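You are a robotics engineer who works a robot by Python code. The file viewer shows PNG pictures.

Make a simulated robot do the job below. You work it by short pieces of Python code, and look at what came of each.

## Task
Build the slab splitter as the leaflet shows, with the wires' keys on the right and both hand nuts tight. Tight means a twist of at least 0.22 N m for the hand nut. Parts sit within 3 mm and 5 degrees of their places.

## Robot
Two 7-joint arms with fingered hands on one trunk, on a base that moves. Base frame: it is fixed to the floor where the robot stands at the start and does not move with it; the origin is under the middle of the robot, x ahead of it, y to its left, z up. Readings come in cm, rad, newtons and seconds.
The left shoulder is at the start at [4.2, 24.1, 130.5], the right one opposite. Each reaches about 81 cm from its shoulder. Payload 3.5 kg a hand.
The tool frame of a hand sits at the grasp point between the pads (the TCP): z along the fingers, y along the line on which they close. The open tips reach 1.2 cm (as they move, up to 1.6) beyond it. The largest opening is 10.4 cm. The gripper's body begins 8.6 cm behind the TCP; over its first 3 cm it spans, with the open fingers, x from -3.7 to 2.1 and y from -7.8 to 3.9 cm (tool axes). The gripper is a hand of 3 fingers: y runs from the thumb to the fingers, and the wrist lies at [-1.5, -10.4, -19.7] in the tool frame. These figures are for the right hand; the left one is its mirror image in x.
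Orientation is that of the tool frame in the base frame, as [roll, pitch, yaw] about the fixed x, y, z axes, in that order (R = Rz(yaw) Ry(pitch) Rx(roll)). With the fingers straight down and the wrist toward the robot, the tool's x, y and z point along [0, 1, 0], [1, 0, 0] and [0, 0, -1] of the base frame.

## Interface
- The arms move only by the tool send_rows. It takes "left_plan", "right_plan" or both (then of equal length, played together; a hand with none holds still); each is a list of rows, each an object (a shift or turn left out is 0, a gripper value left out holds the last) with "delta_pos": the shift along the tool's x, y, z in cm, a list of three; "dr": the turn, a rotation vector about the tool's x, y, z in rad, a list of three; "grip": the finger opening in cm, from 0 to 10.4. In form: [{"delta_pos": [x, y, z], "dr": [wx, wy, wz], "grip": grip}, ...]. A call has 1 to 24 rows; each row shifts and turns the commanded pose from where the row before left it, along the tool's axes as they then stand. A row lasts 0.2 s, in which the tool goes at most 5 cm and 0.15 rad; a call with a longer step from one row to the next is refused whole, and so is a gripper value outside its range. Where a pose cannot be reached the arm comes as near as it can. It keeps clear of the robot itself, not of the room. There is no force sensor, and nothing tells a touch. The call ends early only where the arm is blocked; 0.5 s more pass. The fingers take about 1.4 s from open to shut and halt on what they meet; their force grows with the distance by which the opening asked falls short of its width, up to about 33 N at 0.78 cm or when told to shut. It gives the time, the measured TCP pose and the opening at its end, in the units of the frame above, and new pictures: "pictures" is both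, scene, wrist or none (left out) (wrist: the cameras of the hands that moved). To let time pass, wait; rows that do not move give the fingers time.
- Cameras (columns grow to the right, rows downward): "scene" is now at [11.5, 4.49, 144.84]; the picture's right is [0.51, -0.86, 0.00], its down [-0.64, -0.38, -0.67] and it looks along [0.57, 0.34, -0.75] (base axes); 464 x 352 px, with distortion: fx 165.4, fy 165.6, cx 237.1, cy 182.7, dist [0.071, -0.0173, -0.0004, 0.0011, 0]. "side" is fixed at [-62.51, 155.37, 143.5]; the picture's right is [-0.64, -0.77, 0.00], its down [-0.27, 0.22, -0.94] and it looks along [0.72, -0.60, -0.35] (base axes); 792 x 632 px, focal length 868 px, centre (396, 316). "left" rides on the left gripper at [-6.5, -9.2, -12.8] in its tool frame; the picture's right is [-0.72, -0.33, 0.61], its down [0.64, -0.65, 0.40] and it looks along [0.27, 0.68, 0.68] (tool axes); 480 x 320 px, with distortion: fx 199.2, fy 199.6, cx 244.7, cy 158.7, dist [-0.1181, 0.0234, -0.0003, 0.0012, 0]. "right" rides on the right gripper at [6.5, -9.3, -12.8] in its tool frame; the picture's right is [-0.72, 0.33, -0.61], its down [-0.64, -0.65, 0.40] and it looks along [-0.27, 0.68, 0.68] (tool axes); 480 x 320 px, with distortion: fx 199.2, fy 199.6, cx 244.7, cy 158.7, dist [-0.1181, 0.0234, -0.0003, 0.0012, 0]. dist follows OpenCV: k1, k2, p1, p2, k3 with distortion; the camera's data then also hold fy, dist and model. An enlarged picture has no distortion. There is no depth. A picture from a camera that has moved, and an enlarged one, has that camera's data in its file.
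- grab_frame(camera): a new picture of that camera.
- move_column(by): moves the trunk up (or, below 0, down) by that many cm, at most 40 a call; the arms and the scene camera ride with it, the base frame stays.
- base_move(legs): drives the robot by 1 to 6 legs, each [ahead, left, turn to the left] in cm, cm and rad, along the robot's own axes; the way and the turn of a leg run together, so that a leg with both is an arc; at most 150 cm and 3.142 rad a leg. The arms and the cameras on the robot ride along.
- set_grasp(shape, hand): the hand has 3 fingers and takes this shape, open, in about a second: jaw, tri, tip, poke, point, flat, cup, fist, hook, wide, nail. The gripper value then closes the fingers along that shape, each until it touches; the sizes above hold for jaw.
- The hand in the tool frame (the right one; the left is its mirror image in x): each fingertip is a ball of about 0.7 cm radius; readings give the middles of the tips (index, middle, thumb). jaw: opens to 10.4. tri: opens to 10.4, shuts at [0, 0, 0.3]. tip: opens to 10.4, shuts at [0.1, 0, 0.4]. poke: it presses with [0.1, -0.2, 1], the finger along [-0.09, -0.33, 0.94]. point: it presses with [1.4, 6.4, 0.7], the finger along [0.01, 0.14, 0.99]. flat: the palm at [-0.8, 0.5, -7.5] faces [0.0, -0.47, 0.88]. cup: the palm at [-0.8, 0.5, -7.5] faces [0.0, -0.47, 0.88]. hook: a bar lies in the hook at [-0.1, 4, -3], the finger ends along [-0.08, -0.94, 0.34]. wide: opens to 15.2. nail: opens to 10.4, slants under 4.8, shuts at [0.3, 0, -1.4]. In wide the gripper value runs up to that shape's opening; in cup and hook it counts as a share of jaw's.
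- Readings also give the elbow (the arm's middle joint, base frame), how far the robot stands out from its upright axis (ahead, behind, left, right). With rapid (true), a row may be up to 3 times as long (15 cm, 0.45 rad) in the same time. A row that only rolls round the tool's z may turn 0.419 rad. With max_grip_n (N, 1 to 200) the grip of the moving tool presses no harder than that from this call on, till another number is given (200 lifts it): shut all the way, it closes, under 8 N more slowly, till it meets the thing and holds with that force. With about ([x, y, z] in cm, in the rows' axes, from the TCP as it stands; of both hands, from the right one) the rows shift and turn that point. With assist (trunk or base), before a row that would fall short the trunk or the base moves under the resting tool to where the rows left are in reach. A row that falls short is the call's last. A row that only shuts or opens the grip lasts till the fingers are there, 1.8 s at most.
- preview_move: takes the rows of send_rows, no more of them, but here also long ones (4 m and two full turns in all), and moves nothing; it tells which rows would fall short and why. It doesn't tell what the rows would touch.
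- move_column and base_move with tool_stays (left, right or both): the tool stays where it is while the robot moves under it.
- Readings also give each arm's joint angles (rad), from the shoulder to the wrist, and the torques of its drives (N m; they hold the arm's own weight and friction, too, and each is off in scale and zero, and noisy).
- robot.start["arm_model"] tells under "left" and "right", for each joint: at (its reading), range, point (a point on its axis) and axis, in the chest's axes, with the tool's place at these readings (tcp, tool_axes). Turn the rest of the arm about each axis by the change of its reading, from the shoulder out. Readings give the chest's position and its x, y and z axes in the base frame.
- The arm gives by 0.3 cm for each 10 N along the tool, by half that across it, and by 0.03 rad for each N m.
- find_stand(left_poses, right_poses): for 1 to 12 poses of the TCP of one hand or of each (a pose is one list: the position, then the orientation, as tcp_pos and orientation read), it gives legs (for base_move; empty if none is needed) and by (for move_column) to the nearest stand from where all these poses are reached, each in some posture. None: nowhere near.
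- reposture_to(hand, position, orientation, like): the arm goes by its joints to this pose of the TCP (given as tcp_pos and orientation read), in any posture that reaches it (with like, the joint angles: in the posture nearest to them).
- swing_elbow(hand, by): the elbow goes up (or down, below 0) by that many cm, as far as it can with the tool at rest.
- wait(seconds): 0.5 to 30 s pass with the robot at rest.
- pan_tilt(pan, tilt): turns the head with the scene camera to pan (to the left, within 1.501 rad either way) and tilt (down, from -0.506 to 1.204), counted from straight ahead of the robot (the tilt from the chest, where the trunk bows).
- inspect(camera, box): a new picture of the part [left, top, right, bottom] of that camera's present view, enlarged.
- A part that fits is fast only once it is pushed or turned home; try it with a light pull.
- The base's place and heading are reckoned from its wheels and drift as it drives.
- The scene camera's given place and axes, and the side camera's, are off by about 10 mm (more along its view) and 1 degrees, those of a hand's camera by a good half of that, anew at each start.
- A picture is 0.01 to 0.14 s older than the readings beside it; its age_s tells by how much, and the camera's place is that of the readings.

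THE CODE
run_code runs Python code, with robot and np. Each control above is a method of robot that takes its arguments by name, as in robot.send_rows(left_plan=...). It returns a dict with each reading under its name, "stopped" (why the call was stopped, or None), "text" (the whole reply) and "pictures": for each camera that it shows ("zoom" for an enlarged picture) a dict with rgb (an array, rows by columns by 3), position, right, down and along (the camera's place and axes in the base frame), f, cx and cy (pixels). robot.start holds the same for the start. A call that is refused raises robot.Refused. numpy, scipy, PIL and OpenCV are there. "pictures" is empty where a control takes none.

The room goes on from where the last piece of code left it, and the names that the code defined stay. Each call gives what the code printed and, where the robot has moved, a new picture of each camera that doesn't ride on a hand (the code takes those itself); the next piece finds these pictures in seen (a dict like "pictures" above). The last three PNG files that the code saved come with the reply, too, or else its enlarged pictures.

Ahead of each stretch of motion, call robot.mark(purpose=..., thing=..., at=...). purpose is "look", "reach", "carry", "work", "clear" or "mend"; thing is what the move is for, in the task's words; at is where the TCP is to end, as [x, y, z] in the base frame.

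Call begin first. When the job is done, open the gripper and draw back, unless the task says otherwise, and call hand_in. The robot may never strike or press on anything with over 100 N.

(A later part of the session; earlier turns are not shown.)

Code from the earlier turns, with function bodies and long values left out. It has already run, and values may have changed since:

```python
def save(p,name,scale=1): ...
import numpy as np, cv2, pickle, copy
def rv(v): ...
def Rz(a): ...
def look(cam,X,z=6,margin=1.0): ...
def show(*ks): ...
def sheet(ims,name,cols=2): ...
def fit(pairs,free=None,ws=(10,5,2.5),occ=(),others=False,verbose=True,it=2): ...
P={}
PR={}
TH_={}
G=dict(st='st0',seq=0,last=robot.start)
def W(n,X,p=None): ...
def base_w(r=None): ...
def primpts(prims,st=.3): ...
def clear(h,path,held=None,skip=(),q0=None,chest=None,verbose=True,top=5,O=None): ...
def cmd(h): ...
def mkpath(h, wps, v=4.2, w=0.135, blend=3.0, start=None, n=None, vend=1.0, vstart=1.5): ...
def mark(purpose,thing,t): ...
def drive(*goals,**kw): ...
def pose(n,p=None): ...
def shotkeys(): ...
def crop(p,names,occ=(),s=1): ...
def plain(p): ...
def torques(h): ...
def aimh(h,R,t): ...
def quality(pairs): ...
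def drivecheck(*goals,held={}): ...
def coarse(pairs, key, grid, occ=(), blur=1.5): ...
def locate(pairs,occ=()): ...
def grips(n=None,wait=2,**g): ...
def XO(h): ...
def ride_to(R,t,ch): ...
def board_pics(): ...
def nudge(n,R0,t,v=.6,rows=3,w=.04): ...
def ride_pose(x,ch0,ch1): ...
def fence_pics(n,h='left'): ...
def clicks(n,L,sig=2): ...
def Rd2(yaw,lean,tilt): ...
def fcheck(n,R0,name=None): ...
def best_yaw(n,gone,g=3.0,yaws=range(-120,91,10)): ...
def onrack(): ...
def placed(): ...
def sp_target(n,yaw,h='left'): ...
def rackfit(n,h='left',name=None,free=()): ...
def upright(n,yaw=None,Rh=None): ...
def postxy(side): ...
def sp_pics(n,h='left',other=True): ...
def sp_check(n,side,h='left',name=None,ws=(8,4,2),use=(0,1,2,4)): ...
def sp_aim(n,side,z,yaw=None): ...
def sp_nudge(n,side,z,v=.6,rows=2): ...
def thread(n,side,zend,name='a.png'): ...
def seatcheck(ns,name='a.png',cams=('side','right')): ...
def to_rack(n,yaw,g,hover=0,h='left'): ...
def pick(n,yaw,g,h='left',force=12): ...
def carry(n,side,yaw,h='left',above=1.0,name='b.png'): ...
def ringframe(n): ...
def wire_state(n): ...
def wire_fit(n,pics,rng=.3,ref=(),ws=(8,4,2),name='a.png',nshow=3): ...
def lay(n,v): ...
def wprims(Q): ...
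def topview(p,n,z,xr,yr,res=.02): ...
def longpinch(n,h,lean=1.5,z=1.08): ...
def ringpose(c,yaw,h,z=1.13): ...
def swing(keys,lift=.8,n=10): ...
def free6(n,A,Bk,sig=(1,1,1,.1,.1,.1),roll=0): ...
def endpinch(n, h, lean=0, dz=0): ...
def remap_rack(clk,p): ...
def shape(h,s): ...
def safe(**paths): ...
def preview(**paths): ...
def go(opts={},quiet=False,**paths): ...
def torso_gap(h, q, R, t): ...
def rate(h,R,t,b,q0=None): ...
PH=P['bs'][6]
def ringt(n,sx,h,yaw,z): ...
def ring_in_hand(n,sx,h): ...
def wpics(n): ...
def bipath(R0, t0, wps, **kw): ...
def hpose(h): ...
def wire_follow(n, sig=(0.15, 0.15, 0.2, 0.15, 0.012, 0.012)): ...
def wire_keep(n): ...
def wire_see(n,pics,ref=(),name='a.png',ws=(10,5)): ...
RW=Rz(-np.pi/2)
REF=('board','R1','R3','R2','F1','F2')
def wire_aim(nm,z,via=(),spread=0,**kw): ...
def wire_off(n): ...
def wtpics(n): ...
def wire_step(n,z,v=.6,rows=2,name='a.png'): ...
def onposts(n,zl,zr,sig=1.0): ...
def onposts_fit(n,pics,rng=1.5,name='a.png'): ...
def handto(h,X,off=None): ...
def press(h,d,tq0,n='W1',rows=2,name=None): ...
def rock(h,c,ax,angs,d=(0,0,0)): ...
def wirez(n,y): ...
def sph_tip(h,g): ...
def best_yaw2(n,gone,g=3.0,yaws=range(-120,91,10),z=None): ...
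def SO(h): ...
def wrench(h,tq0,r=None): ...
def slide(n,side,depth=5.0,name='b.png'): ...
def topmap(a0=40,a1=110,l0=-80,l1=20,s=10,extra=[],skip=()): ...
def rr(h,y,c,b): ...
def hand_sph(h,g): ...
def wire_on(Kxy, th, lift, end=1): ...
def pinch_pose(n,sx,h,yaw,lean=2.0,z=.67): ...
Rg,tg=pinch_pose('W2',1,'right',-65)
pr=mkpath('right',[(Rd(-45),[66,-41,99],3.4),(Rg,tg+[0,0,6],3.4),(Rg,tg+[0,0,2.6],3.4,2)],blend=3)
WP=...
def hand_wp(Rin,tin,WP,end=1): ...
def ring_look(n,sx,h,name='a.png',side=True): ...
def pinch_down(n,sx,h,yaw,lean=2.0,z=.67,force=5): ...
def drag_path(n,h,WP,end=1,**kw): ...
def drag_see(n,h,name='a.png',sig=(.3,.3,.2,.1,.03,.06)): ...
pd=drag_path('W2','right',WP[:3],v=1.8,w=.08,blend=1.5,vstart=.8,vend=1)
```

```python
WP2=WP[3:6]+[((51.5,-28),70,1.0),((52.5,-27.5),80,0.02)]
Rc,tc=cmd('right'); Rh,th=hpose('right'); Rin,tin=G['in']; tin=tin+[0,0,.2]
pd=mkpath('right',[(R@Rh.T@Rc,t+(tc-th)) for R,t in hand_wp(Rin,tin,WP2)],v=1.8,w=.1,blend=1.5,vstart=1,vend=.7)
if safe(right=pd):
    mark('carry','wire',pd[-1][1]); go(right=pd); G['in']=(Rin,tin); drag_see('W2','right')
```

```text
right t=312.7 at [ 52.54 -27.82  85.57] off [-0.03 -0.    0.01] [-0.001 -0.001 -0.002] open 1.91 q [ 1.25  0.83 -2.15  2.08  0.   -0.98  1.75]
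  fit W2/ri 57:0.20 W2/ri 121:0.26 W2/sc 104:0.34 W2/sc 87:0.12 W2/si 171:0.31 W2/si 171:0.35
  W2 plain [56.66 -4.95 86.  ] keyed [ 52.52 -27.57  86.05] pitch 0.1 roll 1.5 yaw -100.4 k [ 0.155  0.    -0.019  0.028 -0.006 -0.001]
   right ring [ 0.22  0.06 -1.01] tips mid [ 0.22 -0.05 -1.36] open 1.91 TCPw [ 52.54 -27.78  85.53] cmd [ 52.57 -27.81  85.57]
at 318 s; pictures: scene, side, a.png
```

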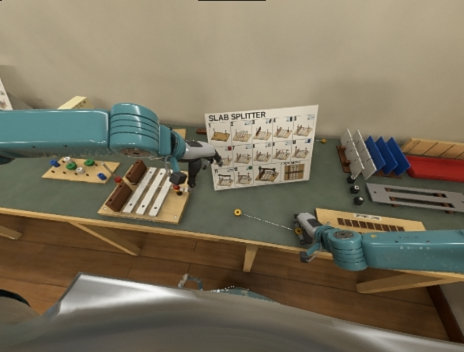

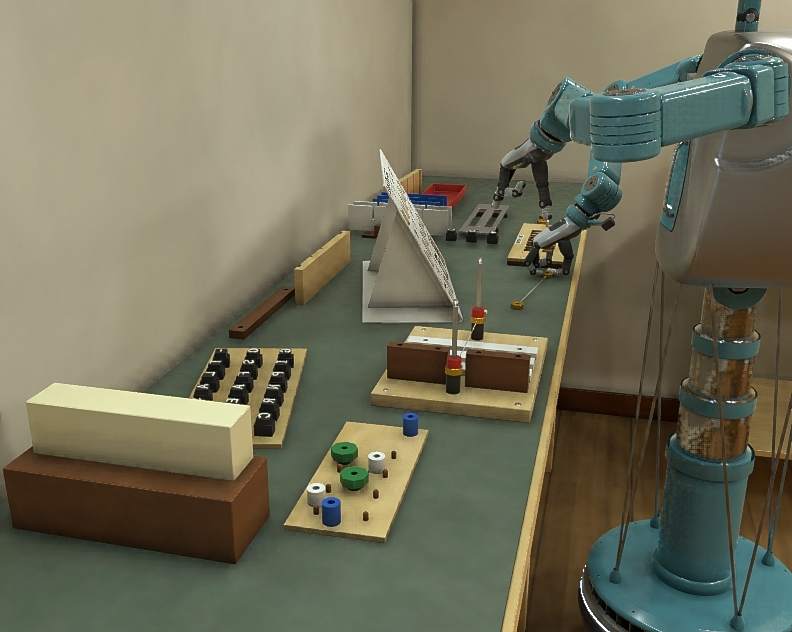

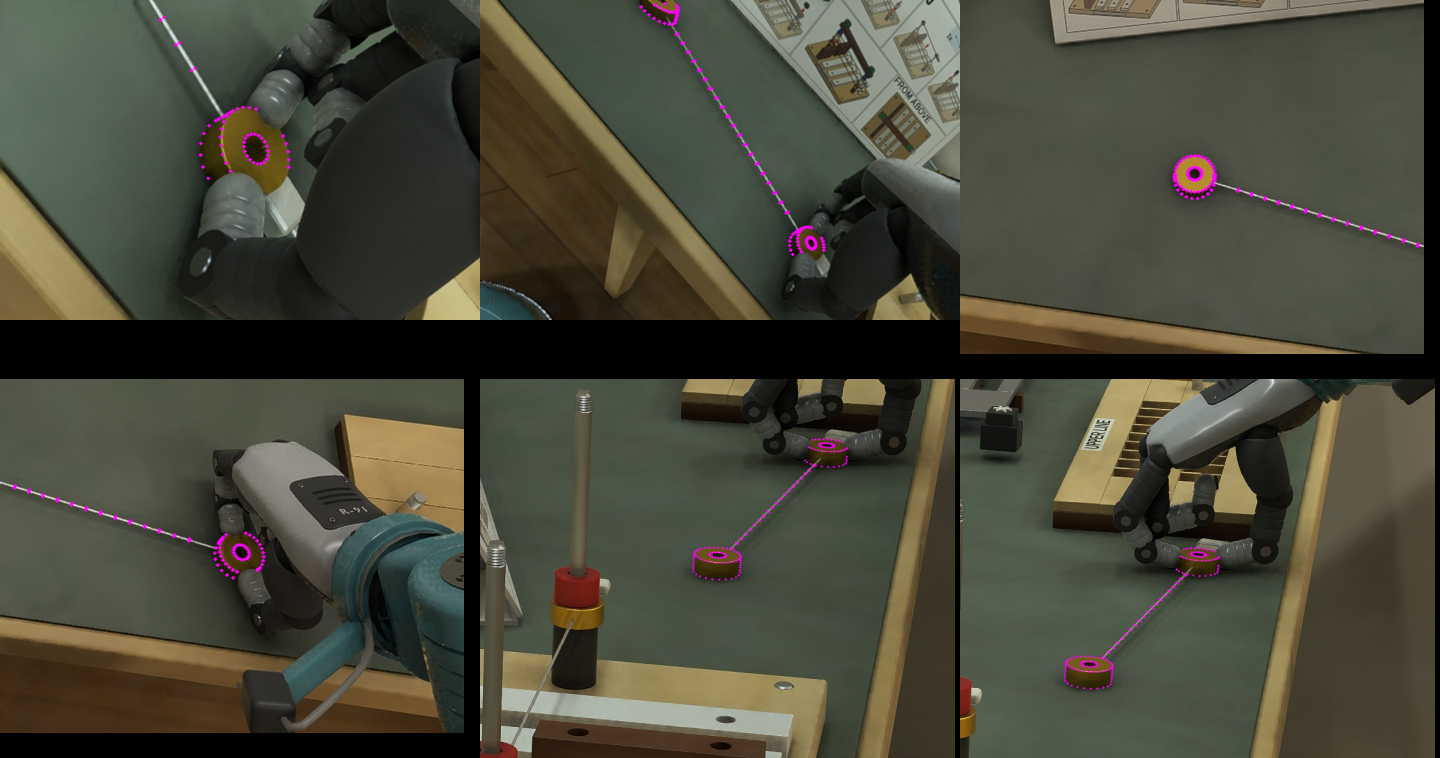

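```python
def flat(n):
    A,K=W(n,[-11.5,0,0]),W(n,[11.5,0,0]); d=K-A; lay(n,[*((A+K)/2)[:2],np.arctan2(d[1],d[0])]); PR[TH_[n]['k']][1][:]=[.15,.15,.01]
flat('W2')
Rg,tg=pinch_pose('W2',-1,'left',-30)
pl=mkpath('left',[(Rg,tg+[0,1,7],3.3),(Rg,tg+[0,0,2.4],3.3,2)],blend=3)
Rr,tr=aimh('right',*pinch_pose('W2',1,'right',12,2.0,.57)); Rc,tc=cmd('right')
pr=[(Rc,tc,3.2)]*2+mkpath('right',[(Rr,tr)],start=(Rc,tc,3.2),v=.3,w=.02,n=3)
clear('left',pl); tqr=torques('right')
if safe(left=pl,right=pr):
    mark('reach','wire',tg); go(left=pl,right=pr); print('  force',wrench('right',tqr).round(1),G['last']['right_fingertips'])
    pics=wpics('W2'); k=TH_['W2']['k']; prs=[('W2',p) for p in pics]
    fit(prs,[k]+shotkeys()[1:],ws=(14,8,4,2),occ=['W2'],verbose=False); quality(prs); wire_state('W2'); ring_in_hand('W2',-1,'left'); ring_in_hand('W2',1,'right')
    sheet([crop(p,['W2'],['W2']) for p in pics],'a.png',3); save(pics[3]['rgb'],'b.png')
```

```text
left rows 9 ik err 0.00 limit (0.17, 4) q [ 0.85  0.59 -1.48  1.9   0.28 -1.02  1.01] elbow [ 40.  28. 112.] | [('W2', 1.6, 'thumb', 8), ('table', 2.3, 'thumb', 8), ('W2', 6.4, 'palm', 8), ('table', 7.4, 'palm', 8), ('leaflet', 9.0, 'middle', 8)]
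  left t=322.4 at [56.92 -5.01 87.7 ] off [ 0.05 -0.22  0.06] [ 0.     0.002 -0.001] open 3.36 q [ 1.02  0.58 -1.68  1.89  0.29 -0.98  1.18]
  right t=322.4 at [ 52.74 -27.74  85.41] off [-0.    0.11  0.24] [-0.    -0.002 -0.002] open 3.17 q [ 1.23  0.82 -2.14  2.07  0.02 -1.02  1.77]
  force [-1.2 -0.1  6.9] [[0.19, 2.37, -1.41], [-0.79, -0.3, -4.81], [0.12, -2.25, -1.52]]
  fit W2/le 68:0.18 W2/ri 64:0.23 W2/si 150:0.29 W2/si 150:0.29 W2/sc 81:0.17 W2/sc 94:0.11
  W2 plain [56.63 -4.86 86.  ] keyed [ 52.55 -27.49  86.  ] pitch 0.0 roll 0.0 yaw -100.2 k [ 54.589 -16.175  -1.749]
   left ring [-0.08 -0.28  1.12] tips mid [-0.16 -0.07 -1.41] open 3.36 TCPw [56.88 -4.91 87.62] cmd [56.87 -4.79 87.64]
   right ring [ 0.25 -0.12 -1.16] tips mid [ 0.16  0.06 -1.46] open 3.17 TCPw [ 52.76 -27.7   85.34] cmd [ 52.74 -27.84  85.17]
at 322 s; pictures: scene, side, a.png, b.png
```

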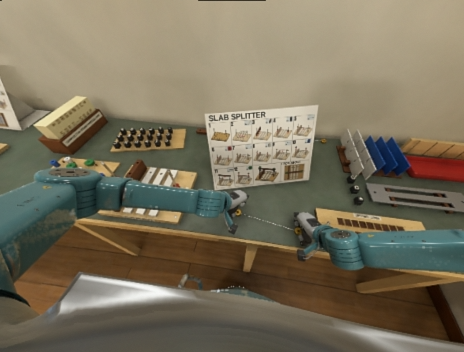

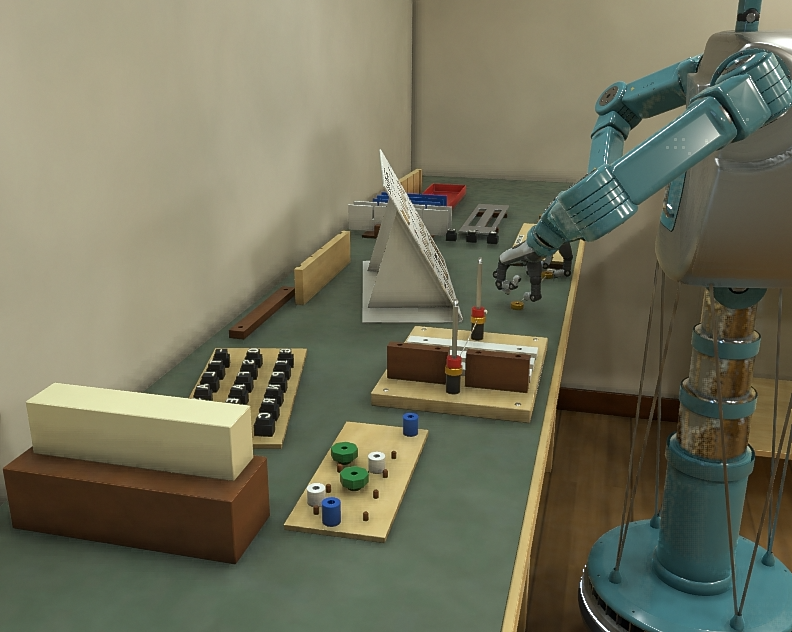

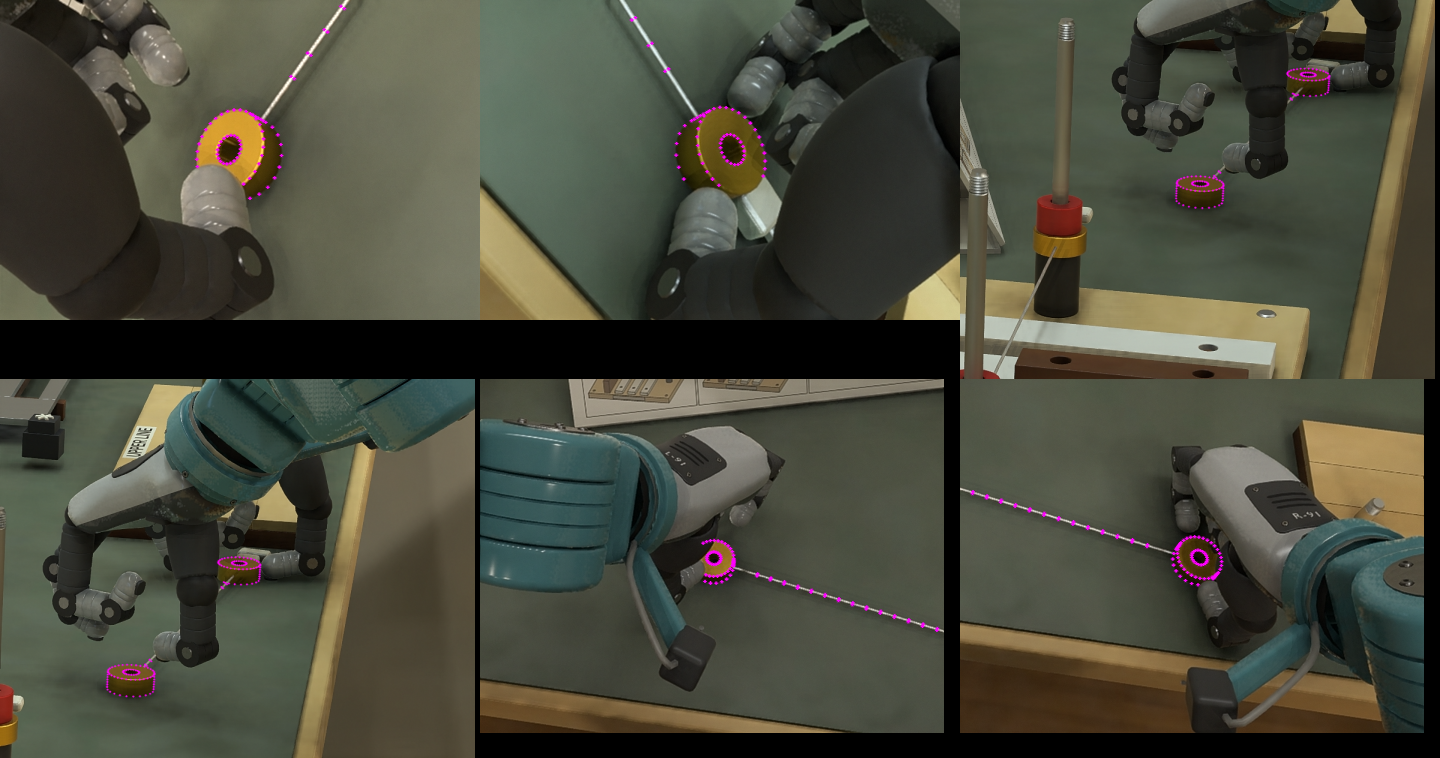

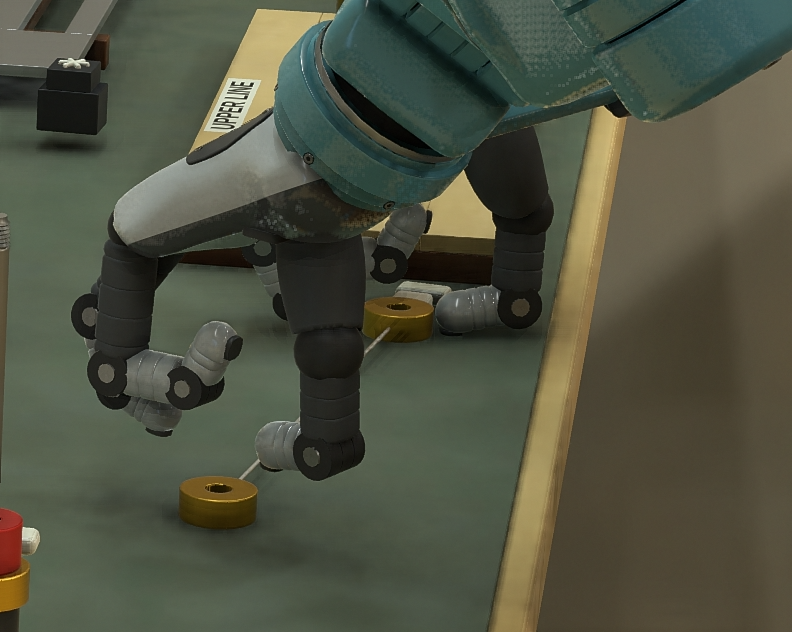

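```python
Rl,tl=aimh('left',*pinch_pose('W2',-1,'left',-30,2.5,.68)); tql=torques('left')
pl=mkpath('left',[(Rl,tl+[0,0,1.6]),(Rl,tl)],v=1.1,blend=.6,vend=.7); pr=mkpath('right',[(None,cmd('right')[1]+[0,0,.2],3.5)],n=2)
go(left=pl,right=pr); print('  force',wrench('left',tql).round(1),wrench('right',tqr).round(1))
grips(5,wait=2,left=0); print('  force',wrench('left',tql).round(1))
if 1.7<G['last']['left_opening']<2.3:
    Rw,tw=pose('W2'); piv=W('W2',[15.7,0,.19]); y=Rw[:,1]; Q=rv(y*np.radians(7)); Rc,tc=cmd('left')
    newP=piv+Q@(W('W2',[-11.5,0,.5])-piv); d=np.array([0,0,-.19]); print(newP+d,piv+Q@(W('W2',[11.5,0,.5])-piv)+d)
    pl=mkpath('left',[(Q@Rc,piv+Q@(tc-piv)+d)],v=.9,w=.04,vstart=.6,vend=.7); mark('carry','wire',pl[-1][1]); go(left=pl)
    free6('W2',piv+Q@(W('W2',[-11.5,0,0])-piv)+d,piv+Q@(W('W2',[11.5,0,0])-piv)+d,(.2,.2,.15,.08,.01,.015))
    pics=wpics('W2'); k=TH_['W2']['k']; prs=[('W2',p) for p in pics]
    fit(prs,[k]+shotkeys()[1:],ws=(14,8,4,2),occ=['W2'],verbose=False); quality(prs); wire_state('W2'); ring_in_hand('W2',-1,'left'); ring_in_hand('W2',1,'right')
    sheet([crop(p,['W2'],['W2']) for p in pics],'a.png',3)
```

```text
left t=323.5 at [56.8  -4.78 85.5 ] off [-0.04 -0.19  0.23] [-0.     0.003 -0.002] open 3.32 q [ 0.98  0.57 -1.71  1.83  0.22 -0.92  1.21]
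  right t=323.5 at [ 52.69 -27.74  85.36] off [-0.05  0.1  -0.02] [ 0.    -0.001 -0.002] open 3.59 q [ 1.23  0.82 -2.14  2.08  0.02 -1.02  1.77]
  force [-0.6  0.3  0.8] [0.6 0.2 5.2]
  grip left 1.9 [[-0.25, 1.63, -1.34], [0.81, -0.26, -5.28], [-0.21, -1.91, -1.49]] None
  force [-0.8  0.2  0.3]
[56.588 -5.094 89.621] [ 52.535 -27.56   86.818]
  left t=326.3 at [56.84 -4.91 88.46] off [ 0.02 -0.24  0.01] [-0.004  0.002 -0.006] open 1.91 q [ 1.05  0.52 -1.7   1.92  0.29 -1.13  1.15]
  fit W2/le 54:0.22 W2/ri 70:0.32 W2/si 122:0.30 W2/si 122:0.29 W2/sc 53:0.10 W2/sc 97:0.12
  W2 plain [56.69 -5.09 89.04] keyed [ 52.63 -27.56  86.29] pitch -6.9 roll 0.5 yaw -100.2 k [ 0.086 -0.06  -0.056  0.01  -0.002 -0.   ]
   left ring [-0.25 -0.02 -1.04] tips mid [-0.28 -0.14 -1.39] open 1.91 TCPw [56.88 -4.85 88.53] cmd [56.82 -4.67 88.44]
   right ring [ 0.25 -0.03 -1.44] tips mid [ 0.23  0.   -1.47] open 3.54 TCPw [ 52.75 -27.85  85.35] cmd [ 52.74 -27.84  85.37]
at 326 s; pictures: scene, side, a.png
```

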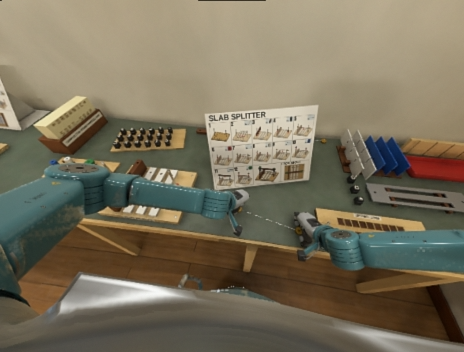

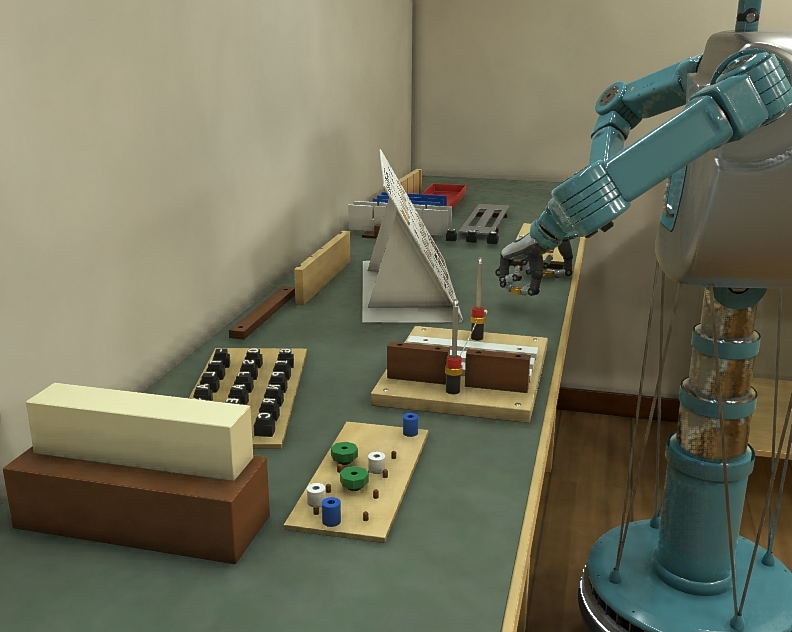

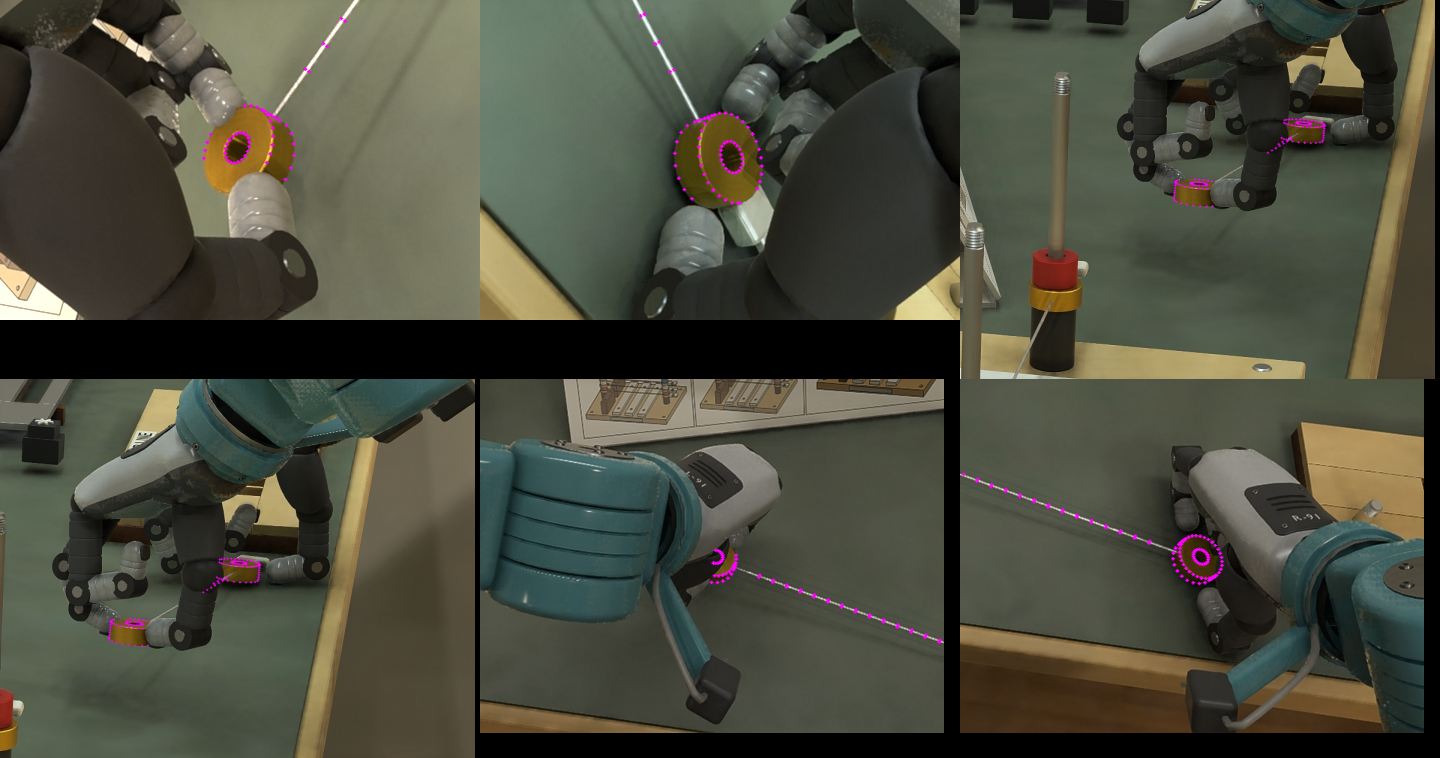

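```python
c=W('W2',[11.5,0,.5]); Rc,tc=cmd('right'); c2=c+(tc-hpose('right')[1])
go(right=mkpath('right',[(Q@Rc,c2+Q@(tc-c2)+[0,0,.08])],n=2,w=.08),quiet=True); grips(5,wait=2,right=0)
k=TH_['W2']['k']; pics=wpics('W2'); prs=[('W2',p) for p in pics]; fit(prs,shotkeys()[1:],ws=(12,6,3),occ=['W2'],verbose=False); wire_keep('W2')
Rw,tw=pose('W2'); b=base_w()
# where the wire should be, relative to the base, to end over the posts after the drive
goal=np.array([16,33,0.]); tt=W('board',[0,0,PH+3.3]); t1=np.r_[b[:2]+Rz(b[2])[:2,:2]@(tt[:2]-goal[:2]),tt[2]]; R1=Rz(b[2])@RW
bp=bipath(Rw,tw,[(Rz(np.radians(-99)),tw+[.3,.3,5]),(R1,t1)],v=2.2,w=.06,blend=3,vstart=.8,vend=.8)
clear('left',bp['left'],skip=['W2']); clear('right',bp['right'],skip=['W2'])
if 1.7<G['last']['right_opening']<2.3 and safe(**bp):
    mark('carry','wire',W('board',[0,-11.5,PH+3])); go(**bp); G['roll']=0; wire_follow('W2'); wire_see('W2',wpics('W2')); drivecheck((16,33,0))
```

```text
grip right 1.85 [[0.29, 1.58, -1.29], [-0.81, -0.37, -5.51], [0.25, -1.82, -1.5]] None
  in hands [-0.25 -0.04 -0.53] [ 0.27 -0.04 -0.82] open 1.91 1.85
left rows 10 ik err 0.00 limit (0.35, 4) q [ 1.22  0.71 -1.33  2.16  0.71 -1.37  1.07] elbow [ 43.  31. 122.] | [('table', 4.0, 'index', 0)]
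right rows 10 ik err 0.00 limit (0.25, 4) q [ 1.29  0.88 -1.4   2.18  0.8  -1.2   0.99] elbow [ 40. -56. 124.] | [('table', 1.7, 'thumb', 0), ('stamp', 5.4, 'thumb', 0), ('table', 6.7, 'palm', 0), ('stamp2', 6.9, 'palm', 0), ('stamp', 7.0, 'palm', 0)]
  left t=331.7 at [ 60.74  -0.81 105.67] off [ 0.08 -0.08  0.1 ] [0.    0.002 0.001] open 1.91 q [ 1.37  0.72 -1.47  2.16  0.75 -1.3   1.15]
  right t=331.7 at [ 60.34 -24.18 105.21] off [-0.12  0.1  -0.16] [ 0.001 -0.002  0.002] open 1.83 q [ 1.85  0.82 -2.04  2.19  0.82 -0.92  1.3 ]
  fit W2/le 55:0.27 W2/ri 58:0.24 W2/si 69:0.23 W2/si 69:0.28 W2/sc 55:0.41 W2/sc 75:0.20
  W2 plain [ 60.57  -0.98 106.28] keyed [ 60.2  -23.97 105.99] pitch -0.7 roll -0.4 yaw -90.9 k [-0.005  0.017  0.022 -0.006  0.005  0.002]
  in hands [-0.24 -0.1  -0.6 ] [ 0.26 -0.04 -0.78] open 1.91 1.83
max a 16.0 [(('right', 'W2'), -0.4), (('left', 'W2'), -0.2), (('right', 'board'), 3.3), (('left', 'board'), 3.7), ((53, -12), 11.0)]
at 332 s; pictures: scene, side, a.png
```

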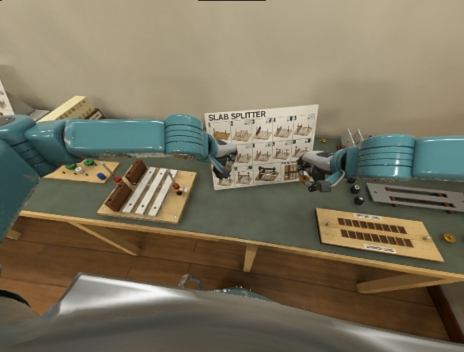

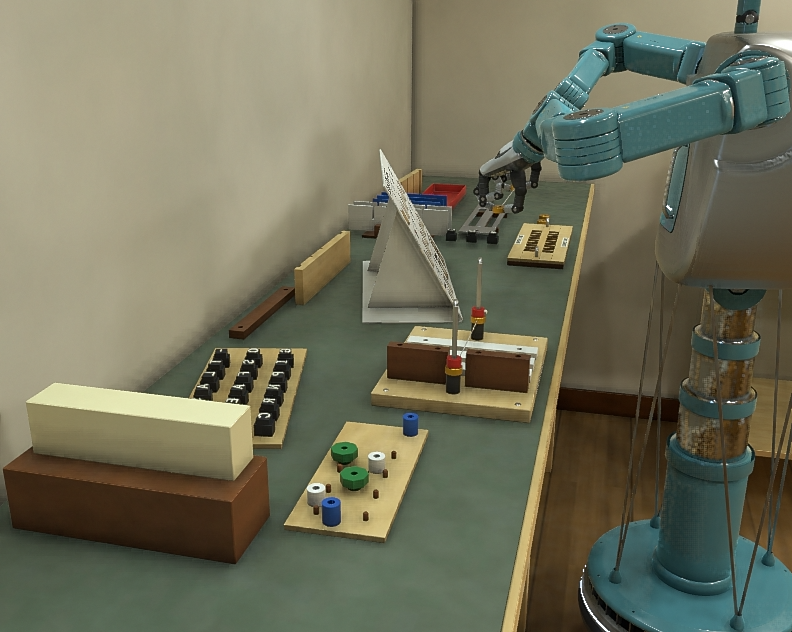

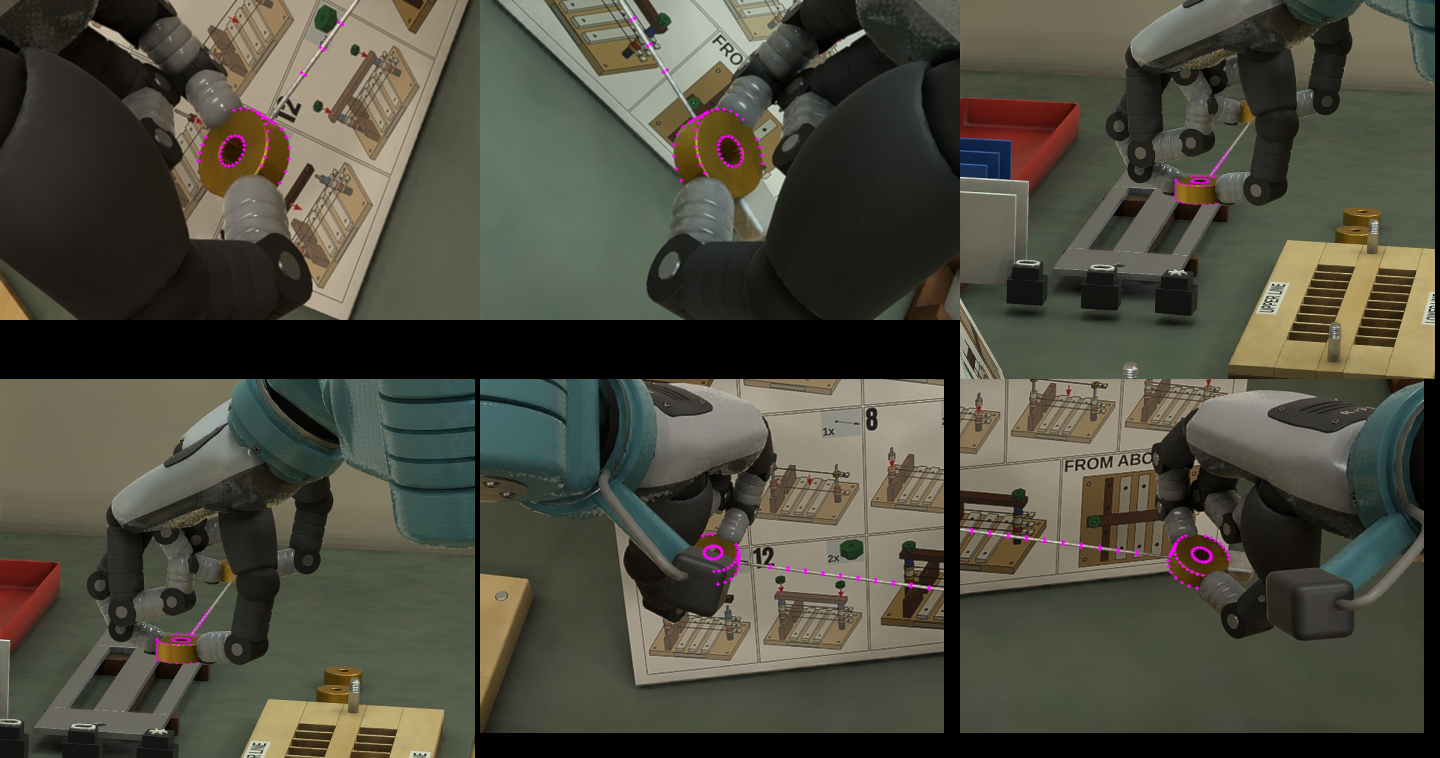

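```python
r=drive((16,33,0))
OCC=['board']+placed()
pics=[look('scene',W('board',[0,6,3]),5),look('scene',W('board',[0,-6,3]),5),look('left',W('board',[0,6,2]),1.5),look('right',W('board',[0,-6,2]),1.5)]
locate([(m,p) for m in REF for p in pics],OCC)
wire_follow('W2'); wire_see('W2',wtpics('W2'),REF,name='b.png'); o=wire_off('W2')
if max(np.hypot(*x[:2]) for x in o)<3:
    ok=go(quiet=True,**wire_aim('W2',PH+.3,via=[[0,0,1]],v=1.0,w=.03,blend=.8,vstart=.8,vend=.5)); G['roll']=0
    wire_follow('W2',(.1,.1,.15,.06,.008,.008)); wire_see('W2',wtpics('W2'),REF,ws=(8,5)); o=wire_off('W2')
```

```text
base [16.387 32.977  0.013] None []
  fit board/sc 95:0.16 board/sc 144:0.23 board/le 123:0.35 board/ri 140:0.37 R1/sc 133:0.14 R1/sc 151:0.15 R1/le 149:0.27 R1/ri 151:0.31 R3/sc 150:0.16 R3/sc 151:0.18 R3/le 145:0.32 R3/ri 151:0.34 R2/sc 122:0.12 R2/sc 122:0.11 R2/le 151:0.35 R2/ri 145:0.28 F1/sc 143:0.30 F1/sc 143:0.30 F1/le 122:0.22 F1/ri 151:0.24 F2/sc 150:0.30 F2/sc 151:0.29 F2/le 122:0.40 F2/ri 151:0.23
  moved by [-0.4    0.8   -0.006] base [15.931 33.363  0.015]
  fit W2/le 55:0.24 W2/ri 57:0.20 W2/si 74:0.31 W2/si 74:0.30 W2/sc 54:0.29 W2/sc 75:0.22 W2/le 61:0.22 W2/ri 63:0.20
  W2 plain [ 60.23  43.13 106.29] keyed [ 60.45  20.13 105.93] pitch -0.9 roll -0.2 yaw -89.4 k [ 0.027 -0.013 -0.01   0.003  0.003 -0.   ]
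  in hands [-0.23 -0.08 -0.58] [ 0.22 -0.02 -0.74] open 1.91 1.83
  off posts: left [-0.67  0.63  3.38] right [-0.45  0.64  3.02] roll -0.2
  fit W2/le 55:0.27 W2/ri 57:0.26 W2/si 71:0.21 W2/si 72:0.26 W2/sc 65:0.15 W2/sc 78:0.15 W2/le 61:0.25 W2/ri 63:0.24
  W2 plain [ 60.93  42.5  103.26] keyed [ 60.85  19.5  103.23] pitch -0.1 roll -0.3 yaw -90.2 k [-0.007  0.155 -0.035 -0.004 -0.003 -0.002]
  in hands [-0.25 -0.09 -0.58] [ 0.28 -0.04 -0.77] open 1.91 1.83
  off posts: left [0.03 0.01 0.35] right [-0.06  0.01  0.32] roll -0.3
at 337 s; pictures: scene, side, b.png, a.png
```

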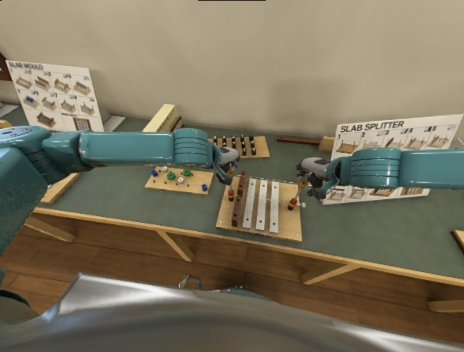

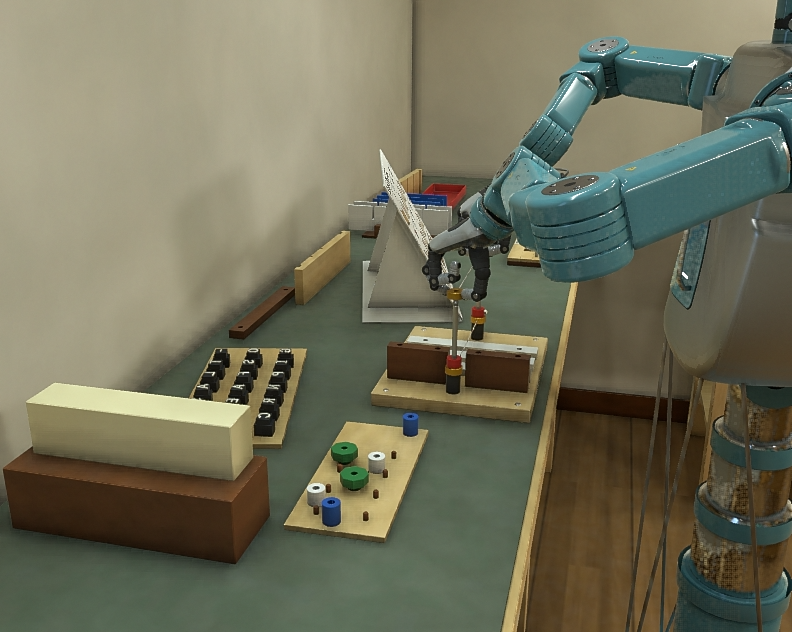

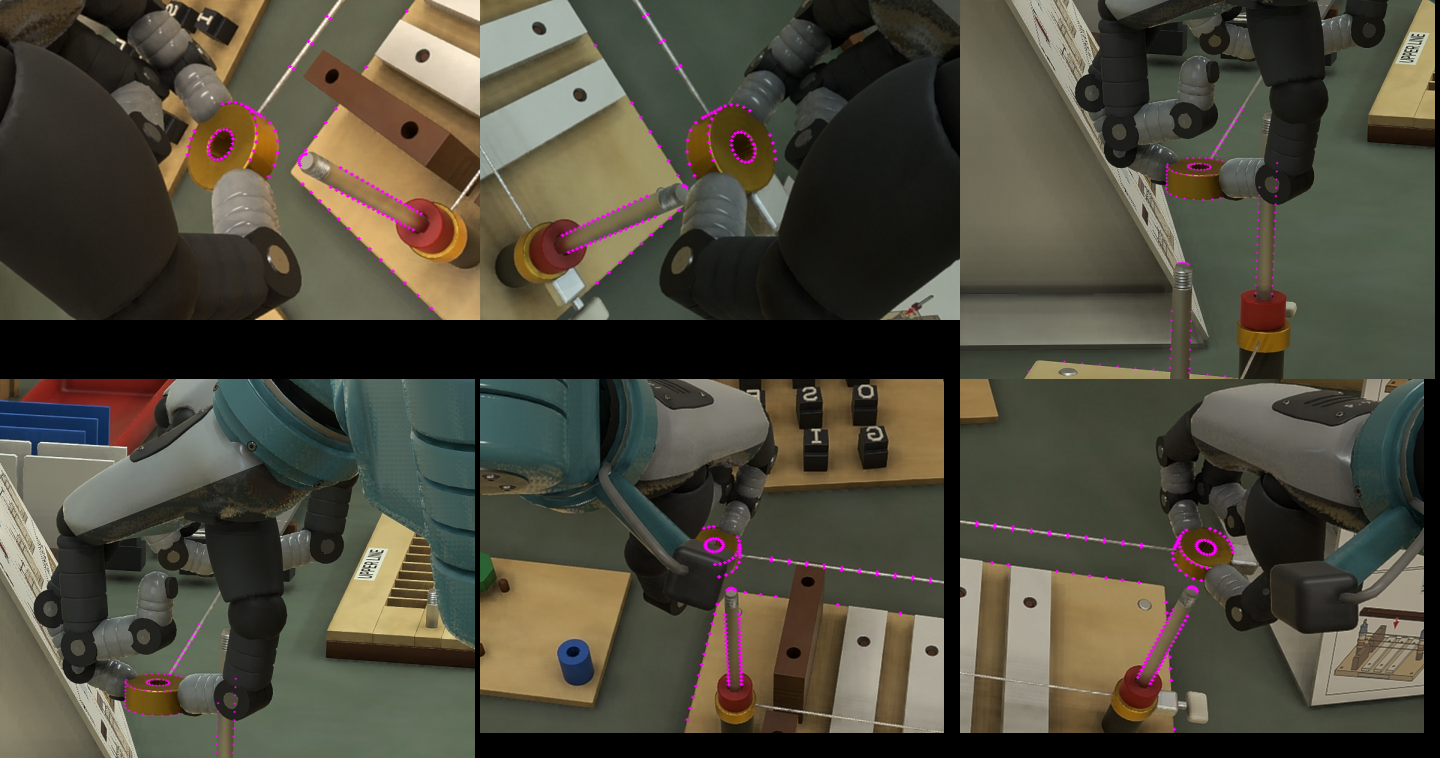

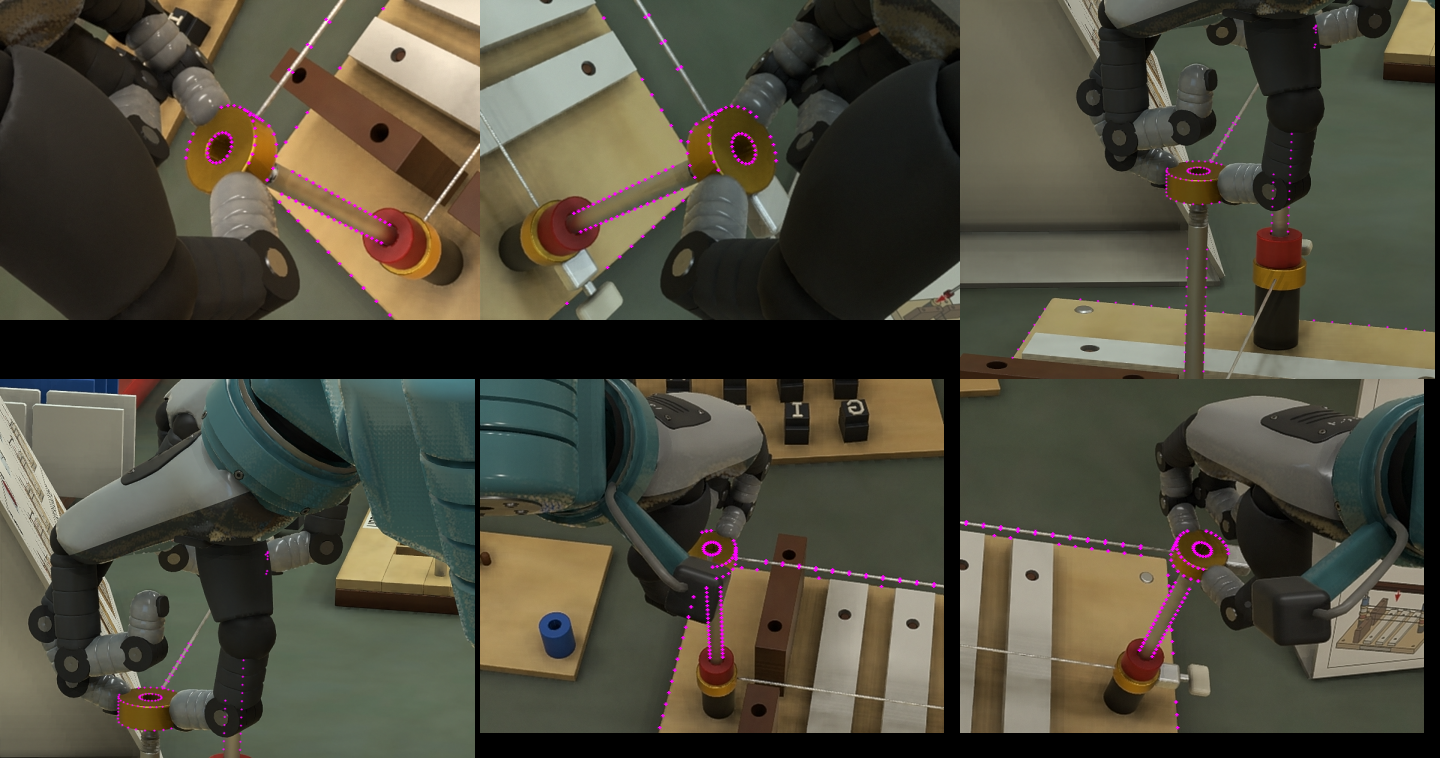

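```python
tql,tqr=torques('left'),torques('right')
ok=go(quiet=True,**wire_aim('W2',13.4,via=[[0,0,1.45]],v=.45,w=.03,blend=0,vstart=.5,vend=.5)); print('  force',wrench('left',tql).round(1),wrench('right',tqr).round(1))
def wire_on_check(n,zl,zr,rng=.6,name='a.png'):
    onposts(n,zl,zr); PR[TH_[n]['k']][1][2:5]=.08; onposts_fit(n,wtpics(n),rng,name); ring_in_hand(n,-1,'left'); ring_in_hand(n,1,'right')
wire_on_check('W2',13.55,13.55)
```

```text
force [0.6 0.8 0.3] [ 0.8 -0.7 -0. ]
  fit W2/le 48:0.62 W2/ri 51:0.52 W2/si 63:0.32 W2/si 63:0.29 W2/sc 64:0.37 W2/sc 73:0.49 W2/le 56:0.33 W2/ri 60:0.32
   W2 left z 13.27 right z 13.26 [-0.022 -0.026 -0.001 -0.003]
   left ring [-0.23 -0.04 -1.07] tips mid [-0.28 -0.14 -1.39] open 1.91 TCPw [ 61.04  42.67 100.88] cmd [ 61.02  42.65 100.95]
   right ring [ 0.22 -0.04 -1.24] tips mid [ 0.26 -0.13 -1.44] open 1.84 TCPw [ 61.03  19.3  100.71] cmd [ 61.07  19.24 100.82]
at 338 s; pictures: scene, side, a.png
```

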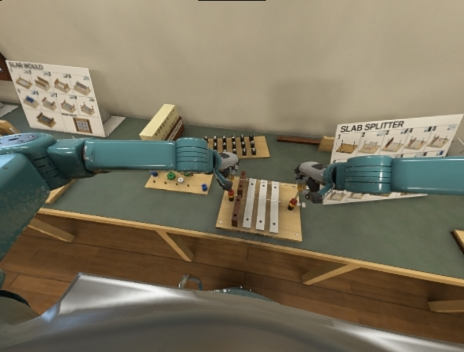

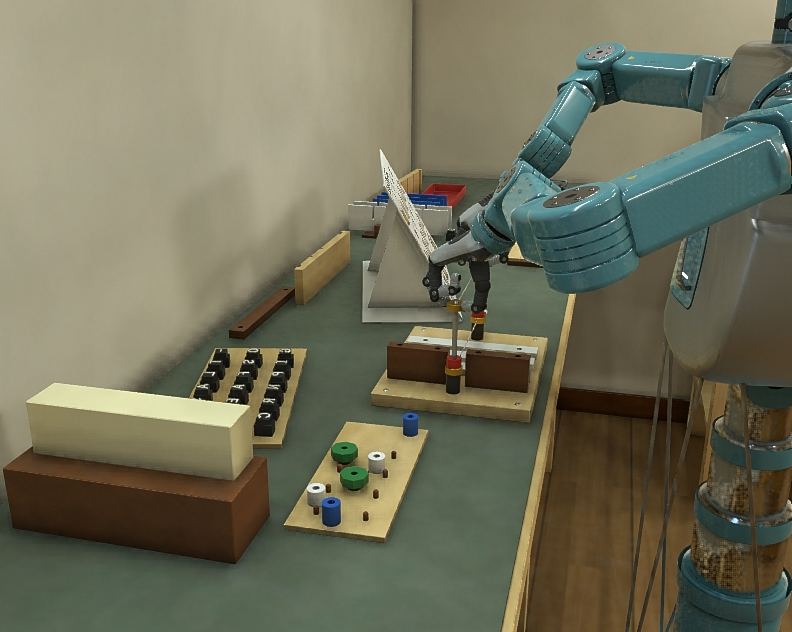

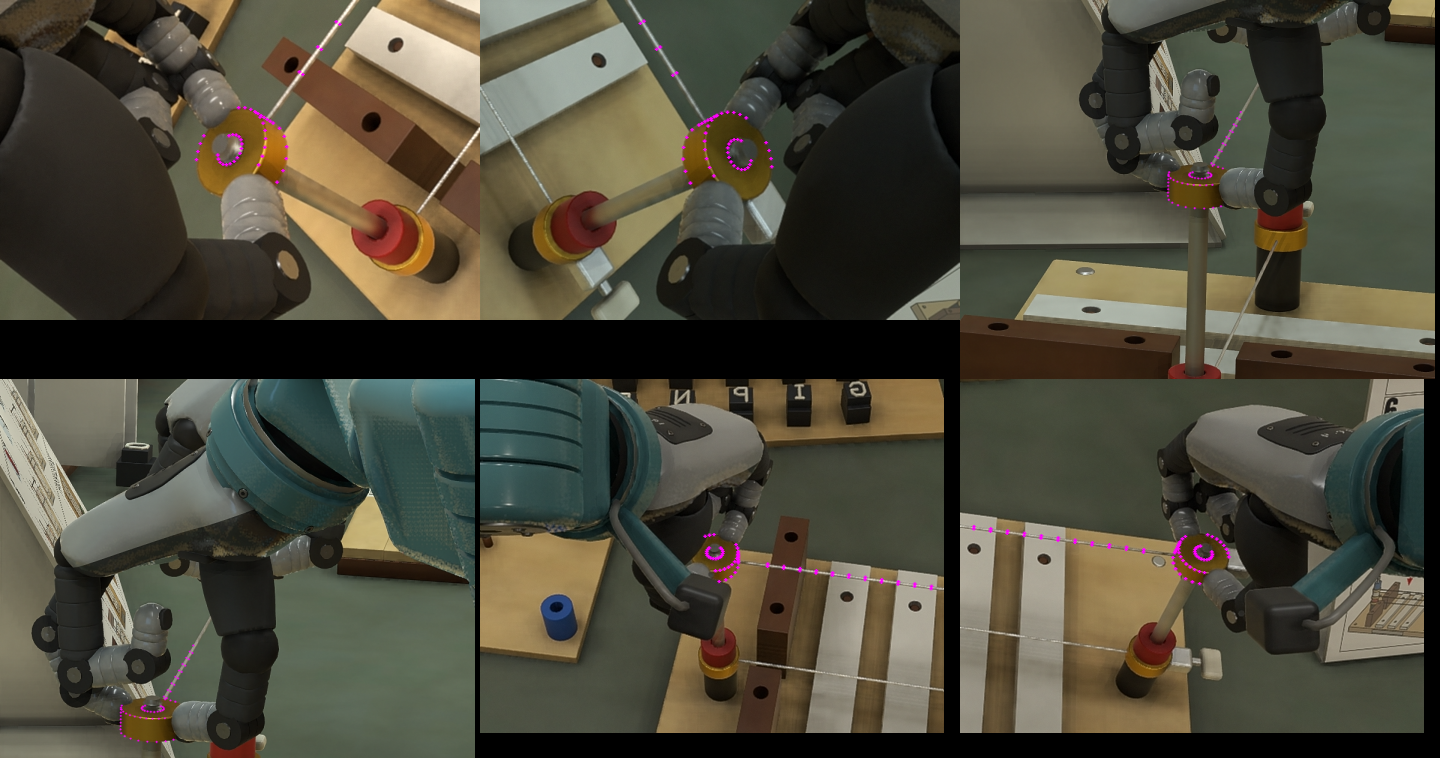

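```python
def wire_drop(n,zl=11.7,zr=13.0,name='a.png'):
    v=P[TH_[n]['k']]; Rl,tl=cmd('left'); Rr,tr=cmd('right'); c=W(n,[-11.5,0,.5])+(tl-hpose('left')[1]); Q=rv([-.06,0,0])
    pl=mkpath('left',[(Q@Rl,c+Q@(tl-c)+[0,-.02,zl-v[0]])],v=.5,w=.03,vstart=.5,vend=.5); pr=mkpath('right',[(Rr,tr+[0,0,zr-v[1]])],n=len(pl))
    tq=torques('left'); mark('work','wire',pl[-1][1]); go(left=pl,right=pr); print('  force',wrench('left',tq).round(1))
    mark('clear','wire',pr[-1][1]); grips(None,wait=0,left=3.4); grips(None,wait=1,right=3.4)
    pics=[look('side',W('board',[0,0,8]),3),look('scene',W('board',[0,0,6]),3.5),look('left',W('board',[0,8,6]),1.5),look('right',W('board',[0,-8,6]),1.5)]
    sheet([plain(p) for p in pics],name,2)
wire_drop('W2')
```

```text
left t=338.7 at [60.98 42.56 99.36] off [-0.04 -0.01 -0.01] [ 0.002 -0.004 -0.002] open 1.9 q [ 1.2   0.73 -1.51  2.08  0.56 -1.12  1.18]
  right t=338.7 at [ 61.    19.28 100.5 ] off [-0.06  0.04 -0.06] [-0.002  0.005 -0.003] open 1.84 q [ 1.72  0.81 -2.06  2.13  0.67 -0.9   1.34]
  force [ 2.1 -4.2 -0.8]
  grip left 3.39 [[-0.19, 2.52, -1.35], [0.83, -0.47, -5.1], [-0.1, -2.5, -1.53]] None
  grip right 3.37 [[0.16, 2.49, -1.36], [-0.79, -0.34, -4.83], [0.16, -2.5, -1.53]] None
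at 341 s; pictures: scene, side, a.png
```

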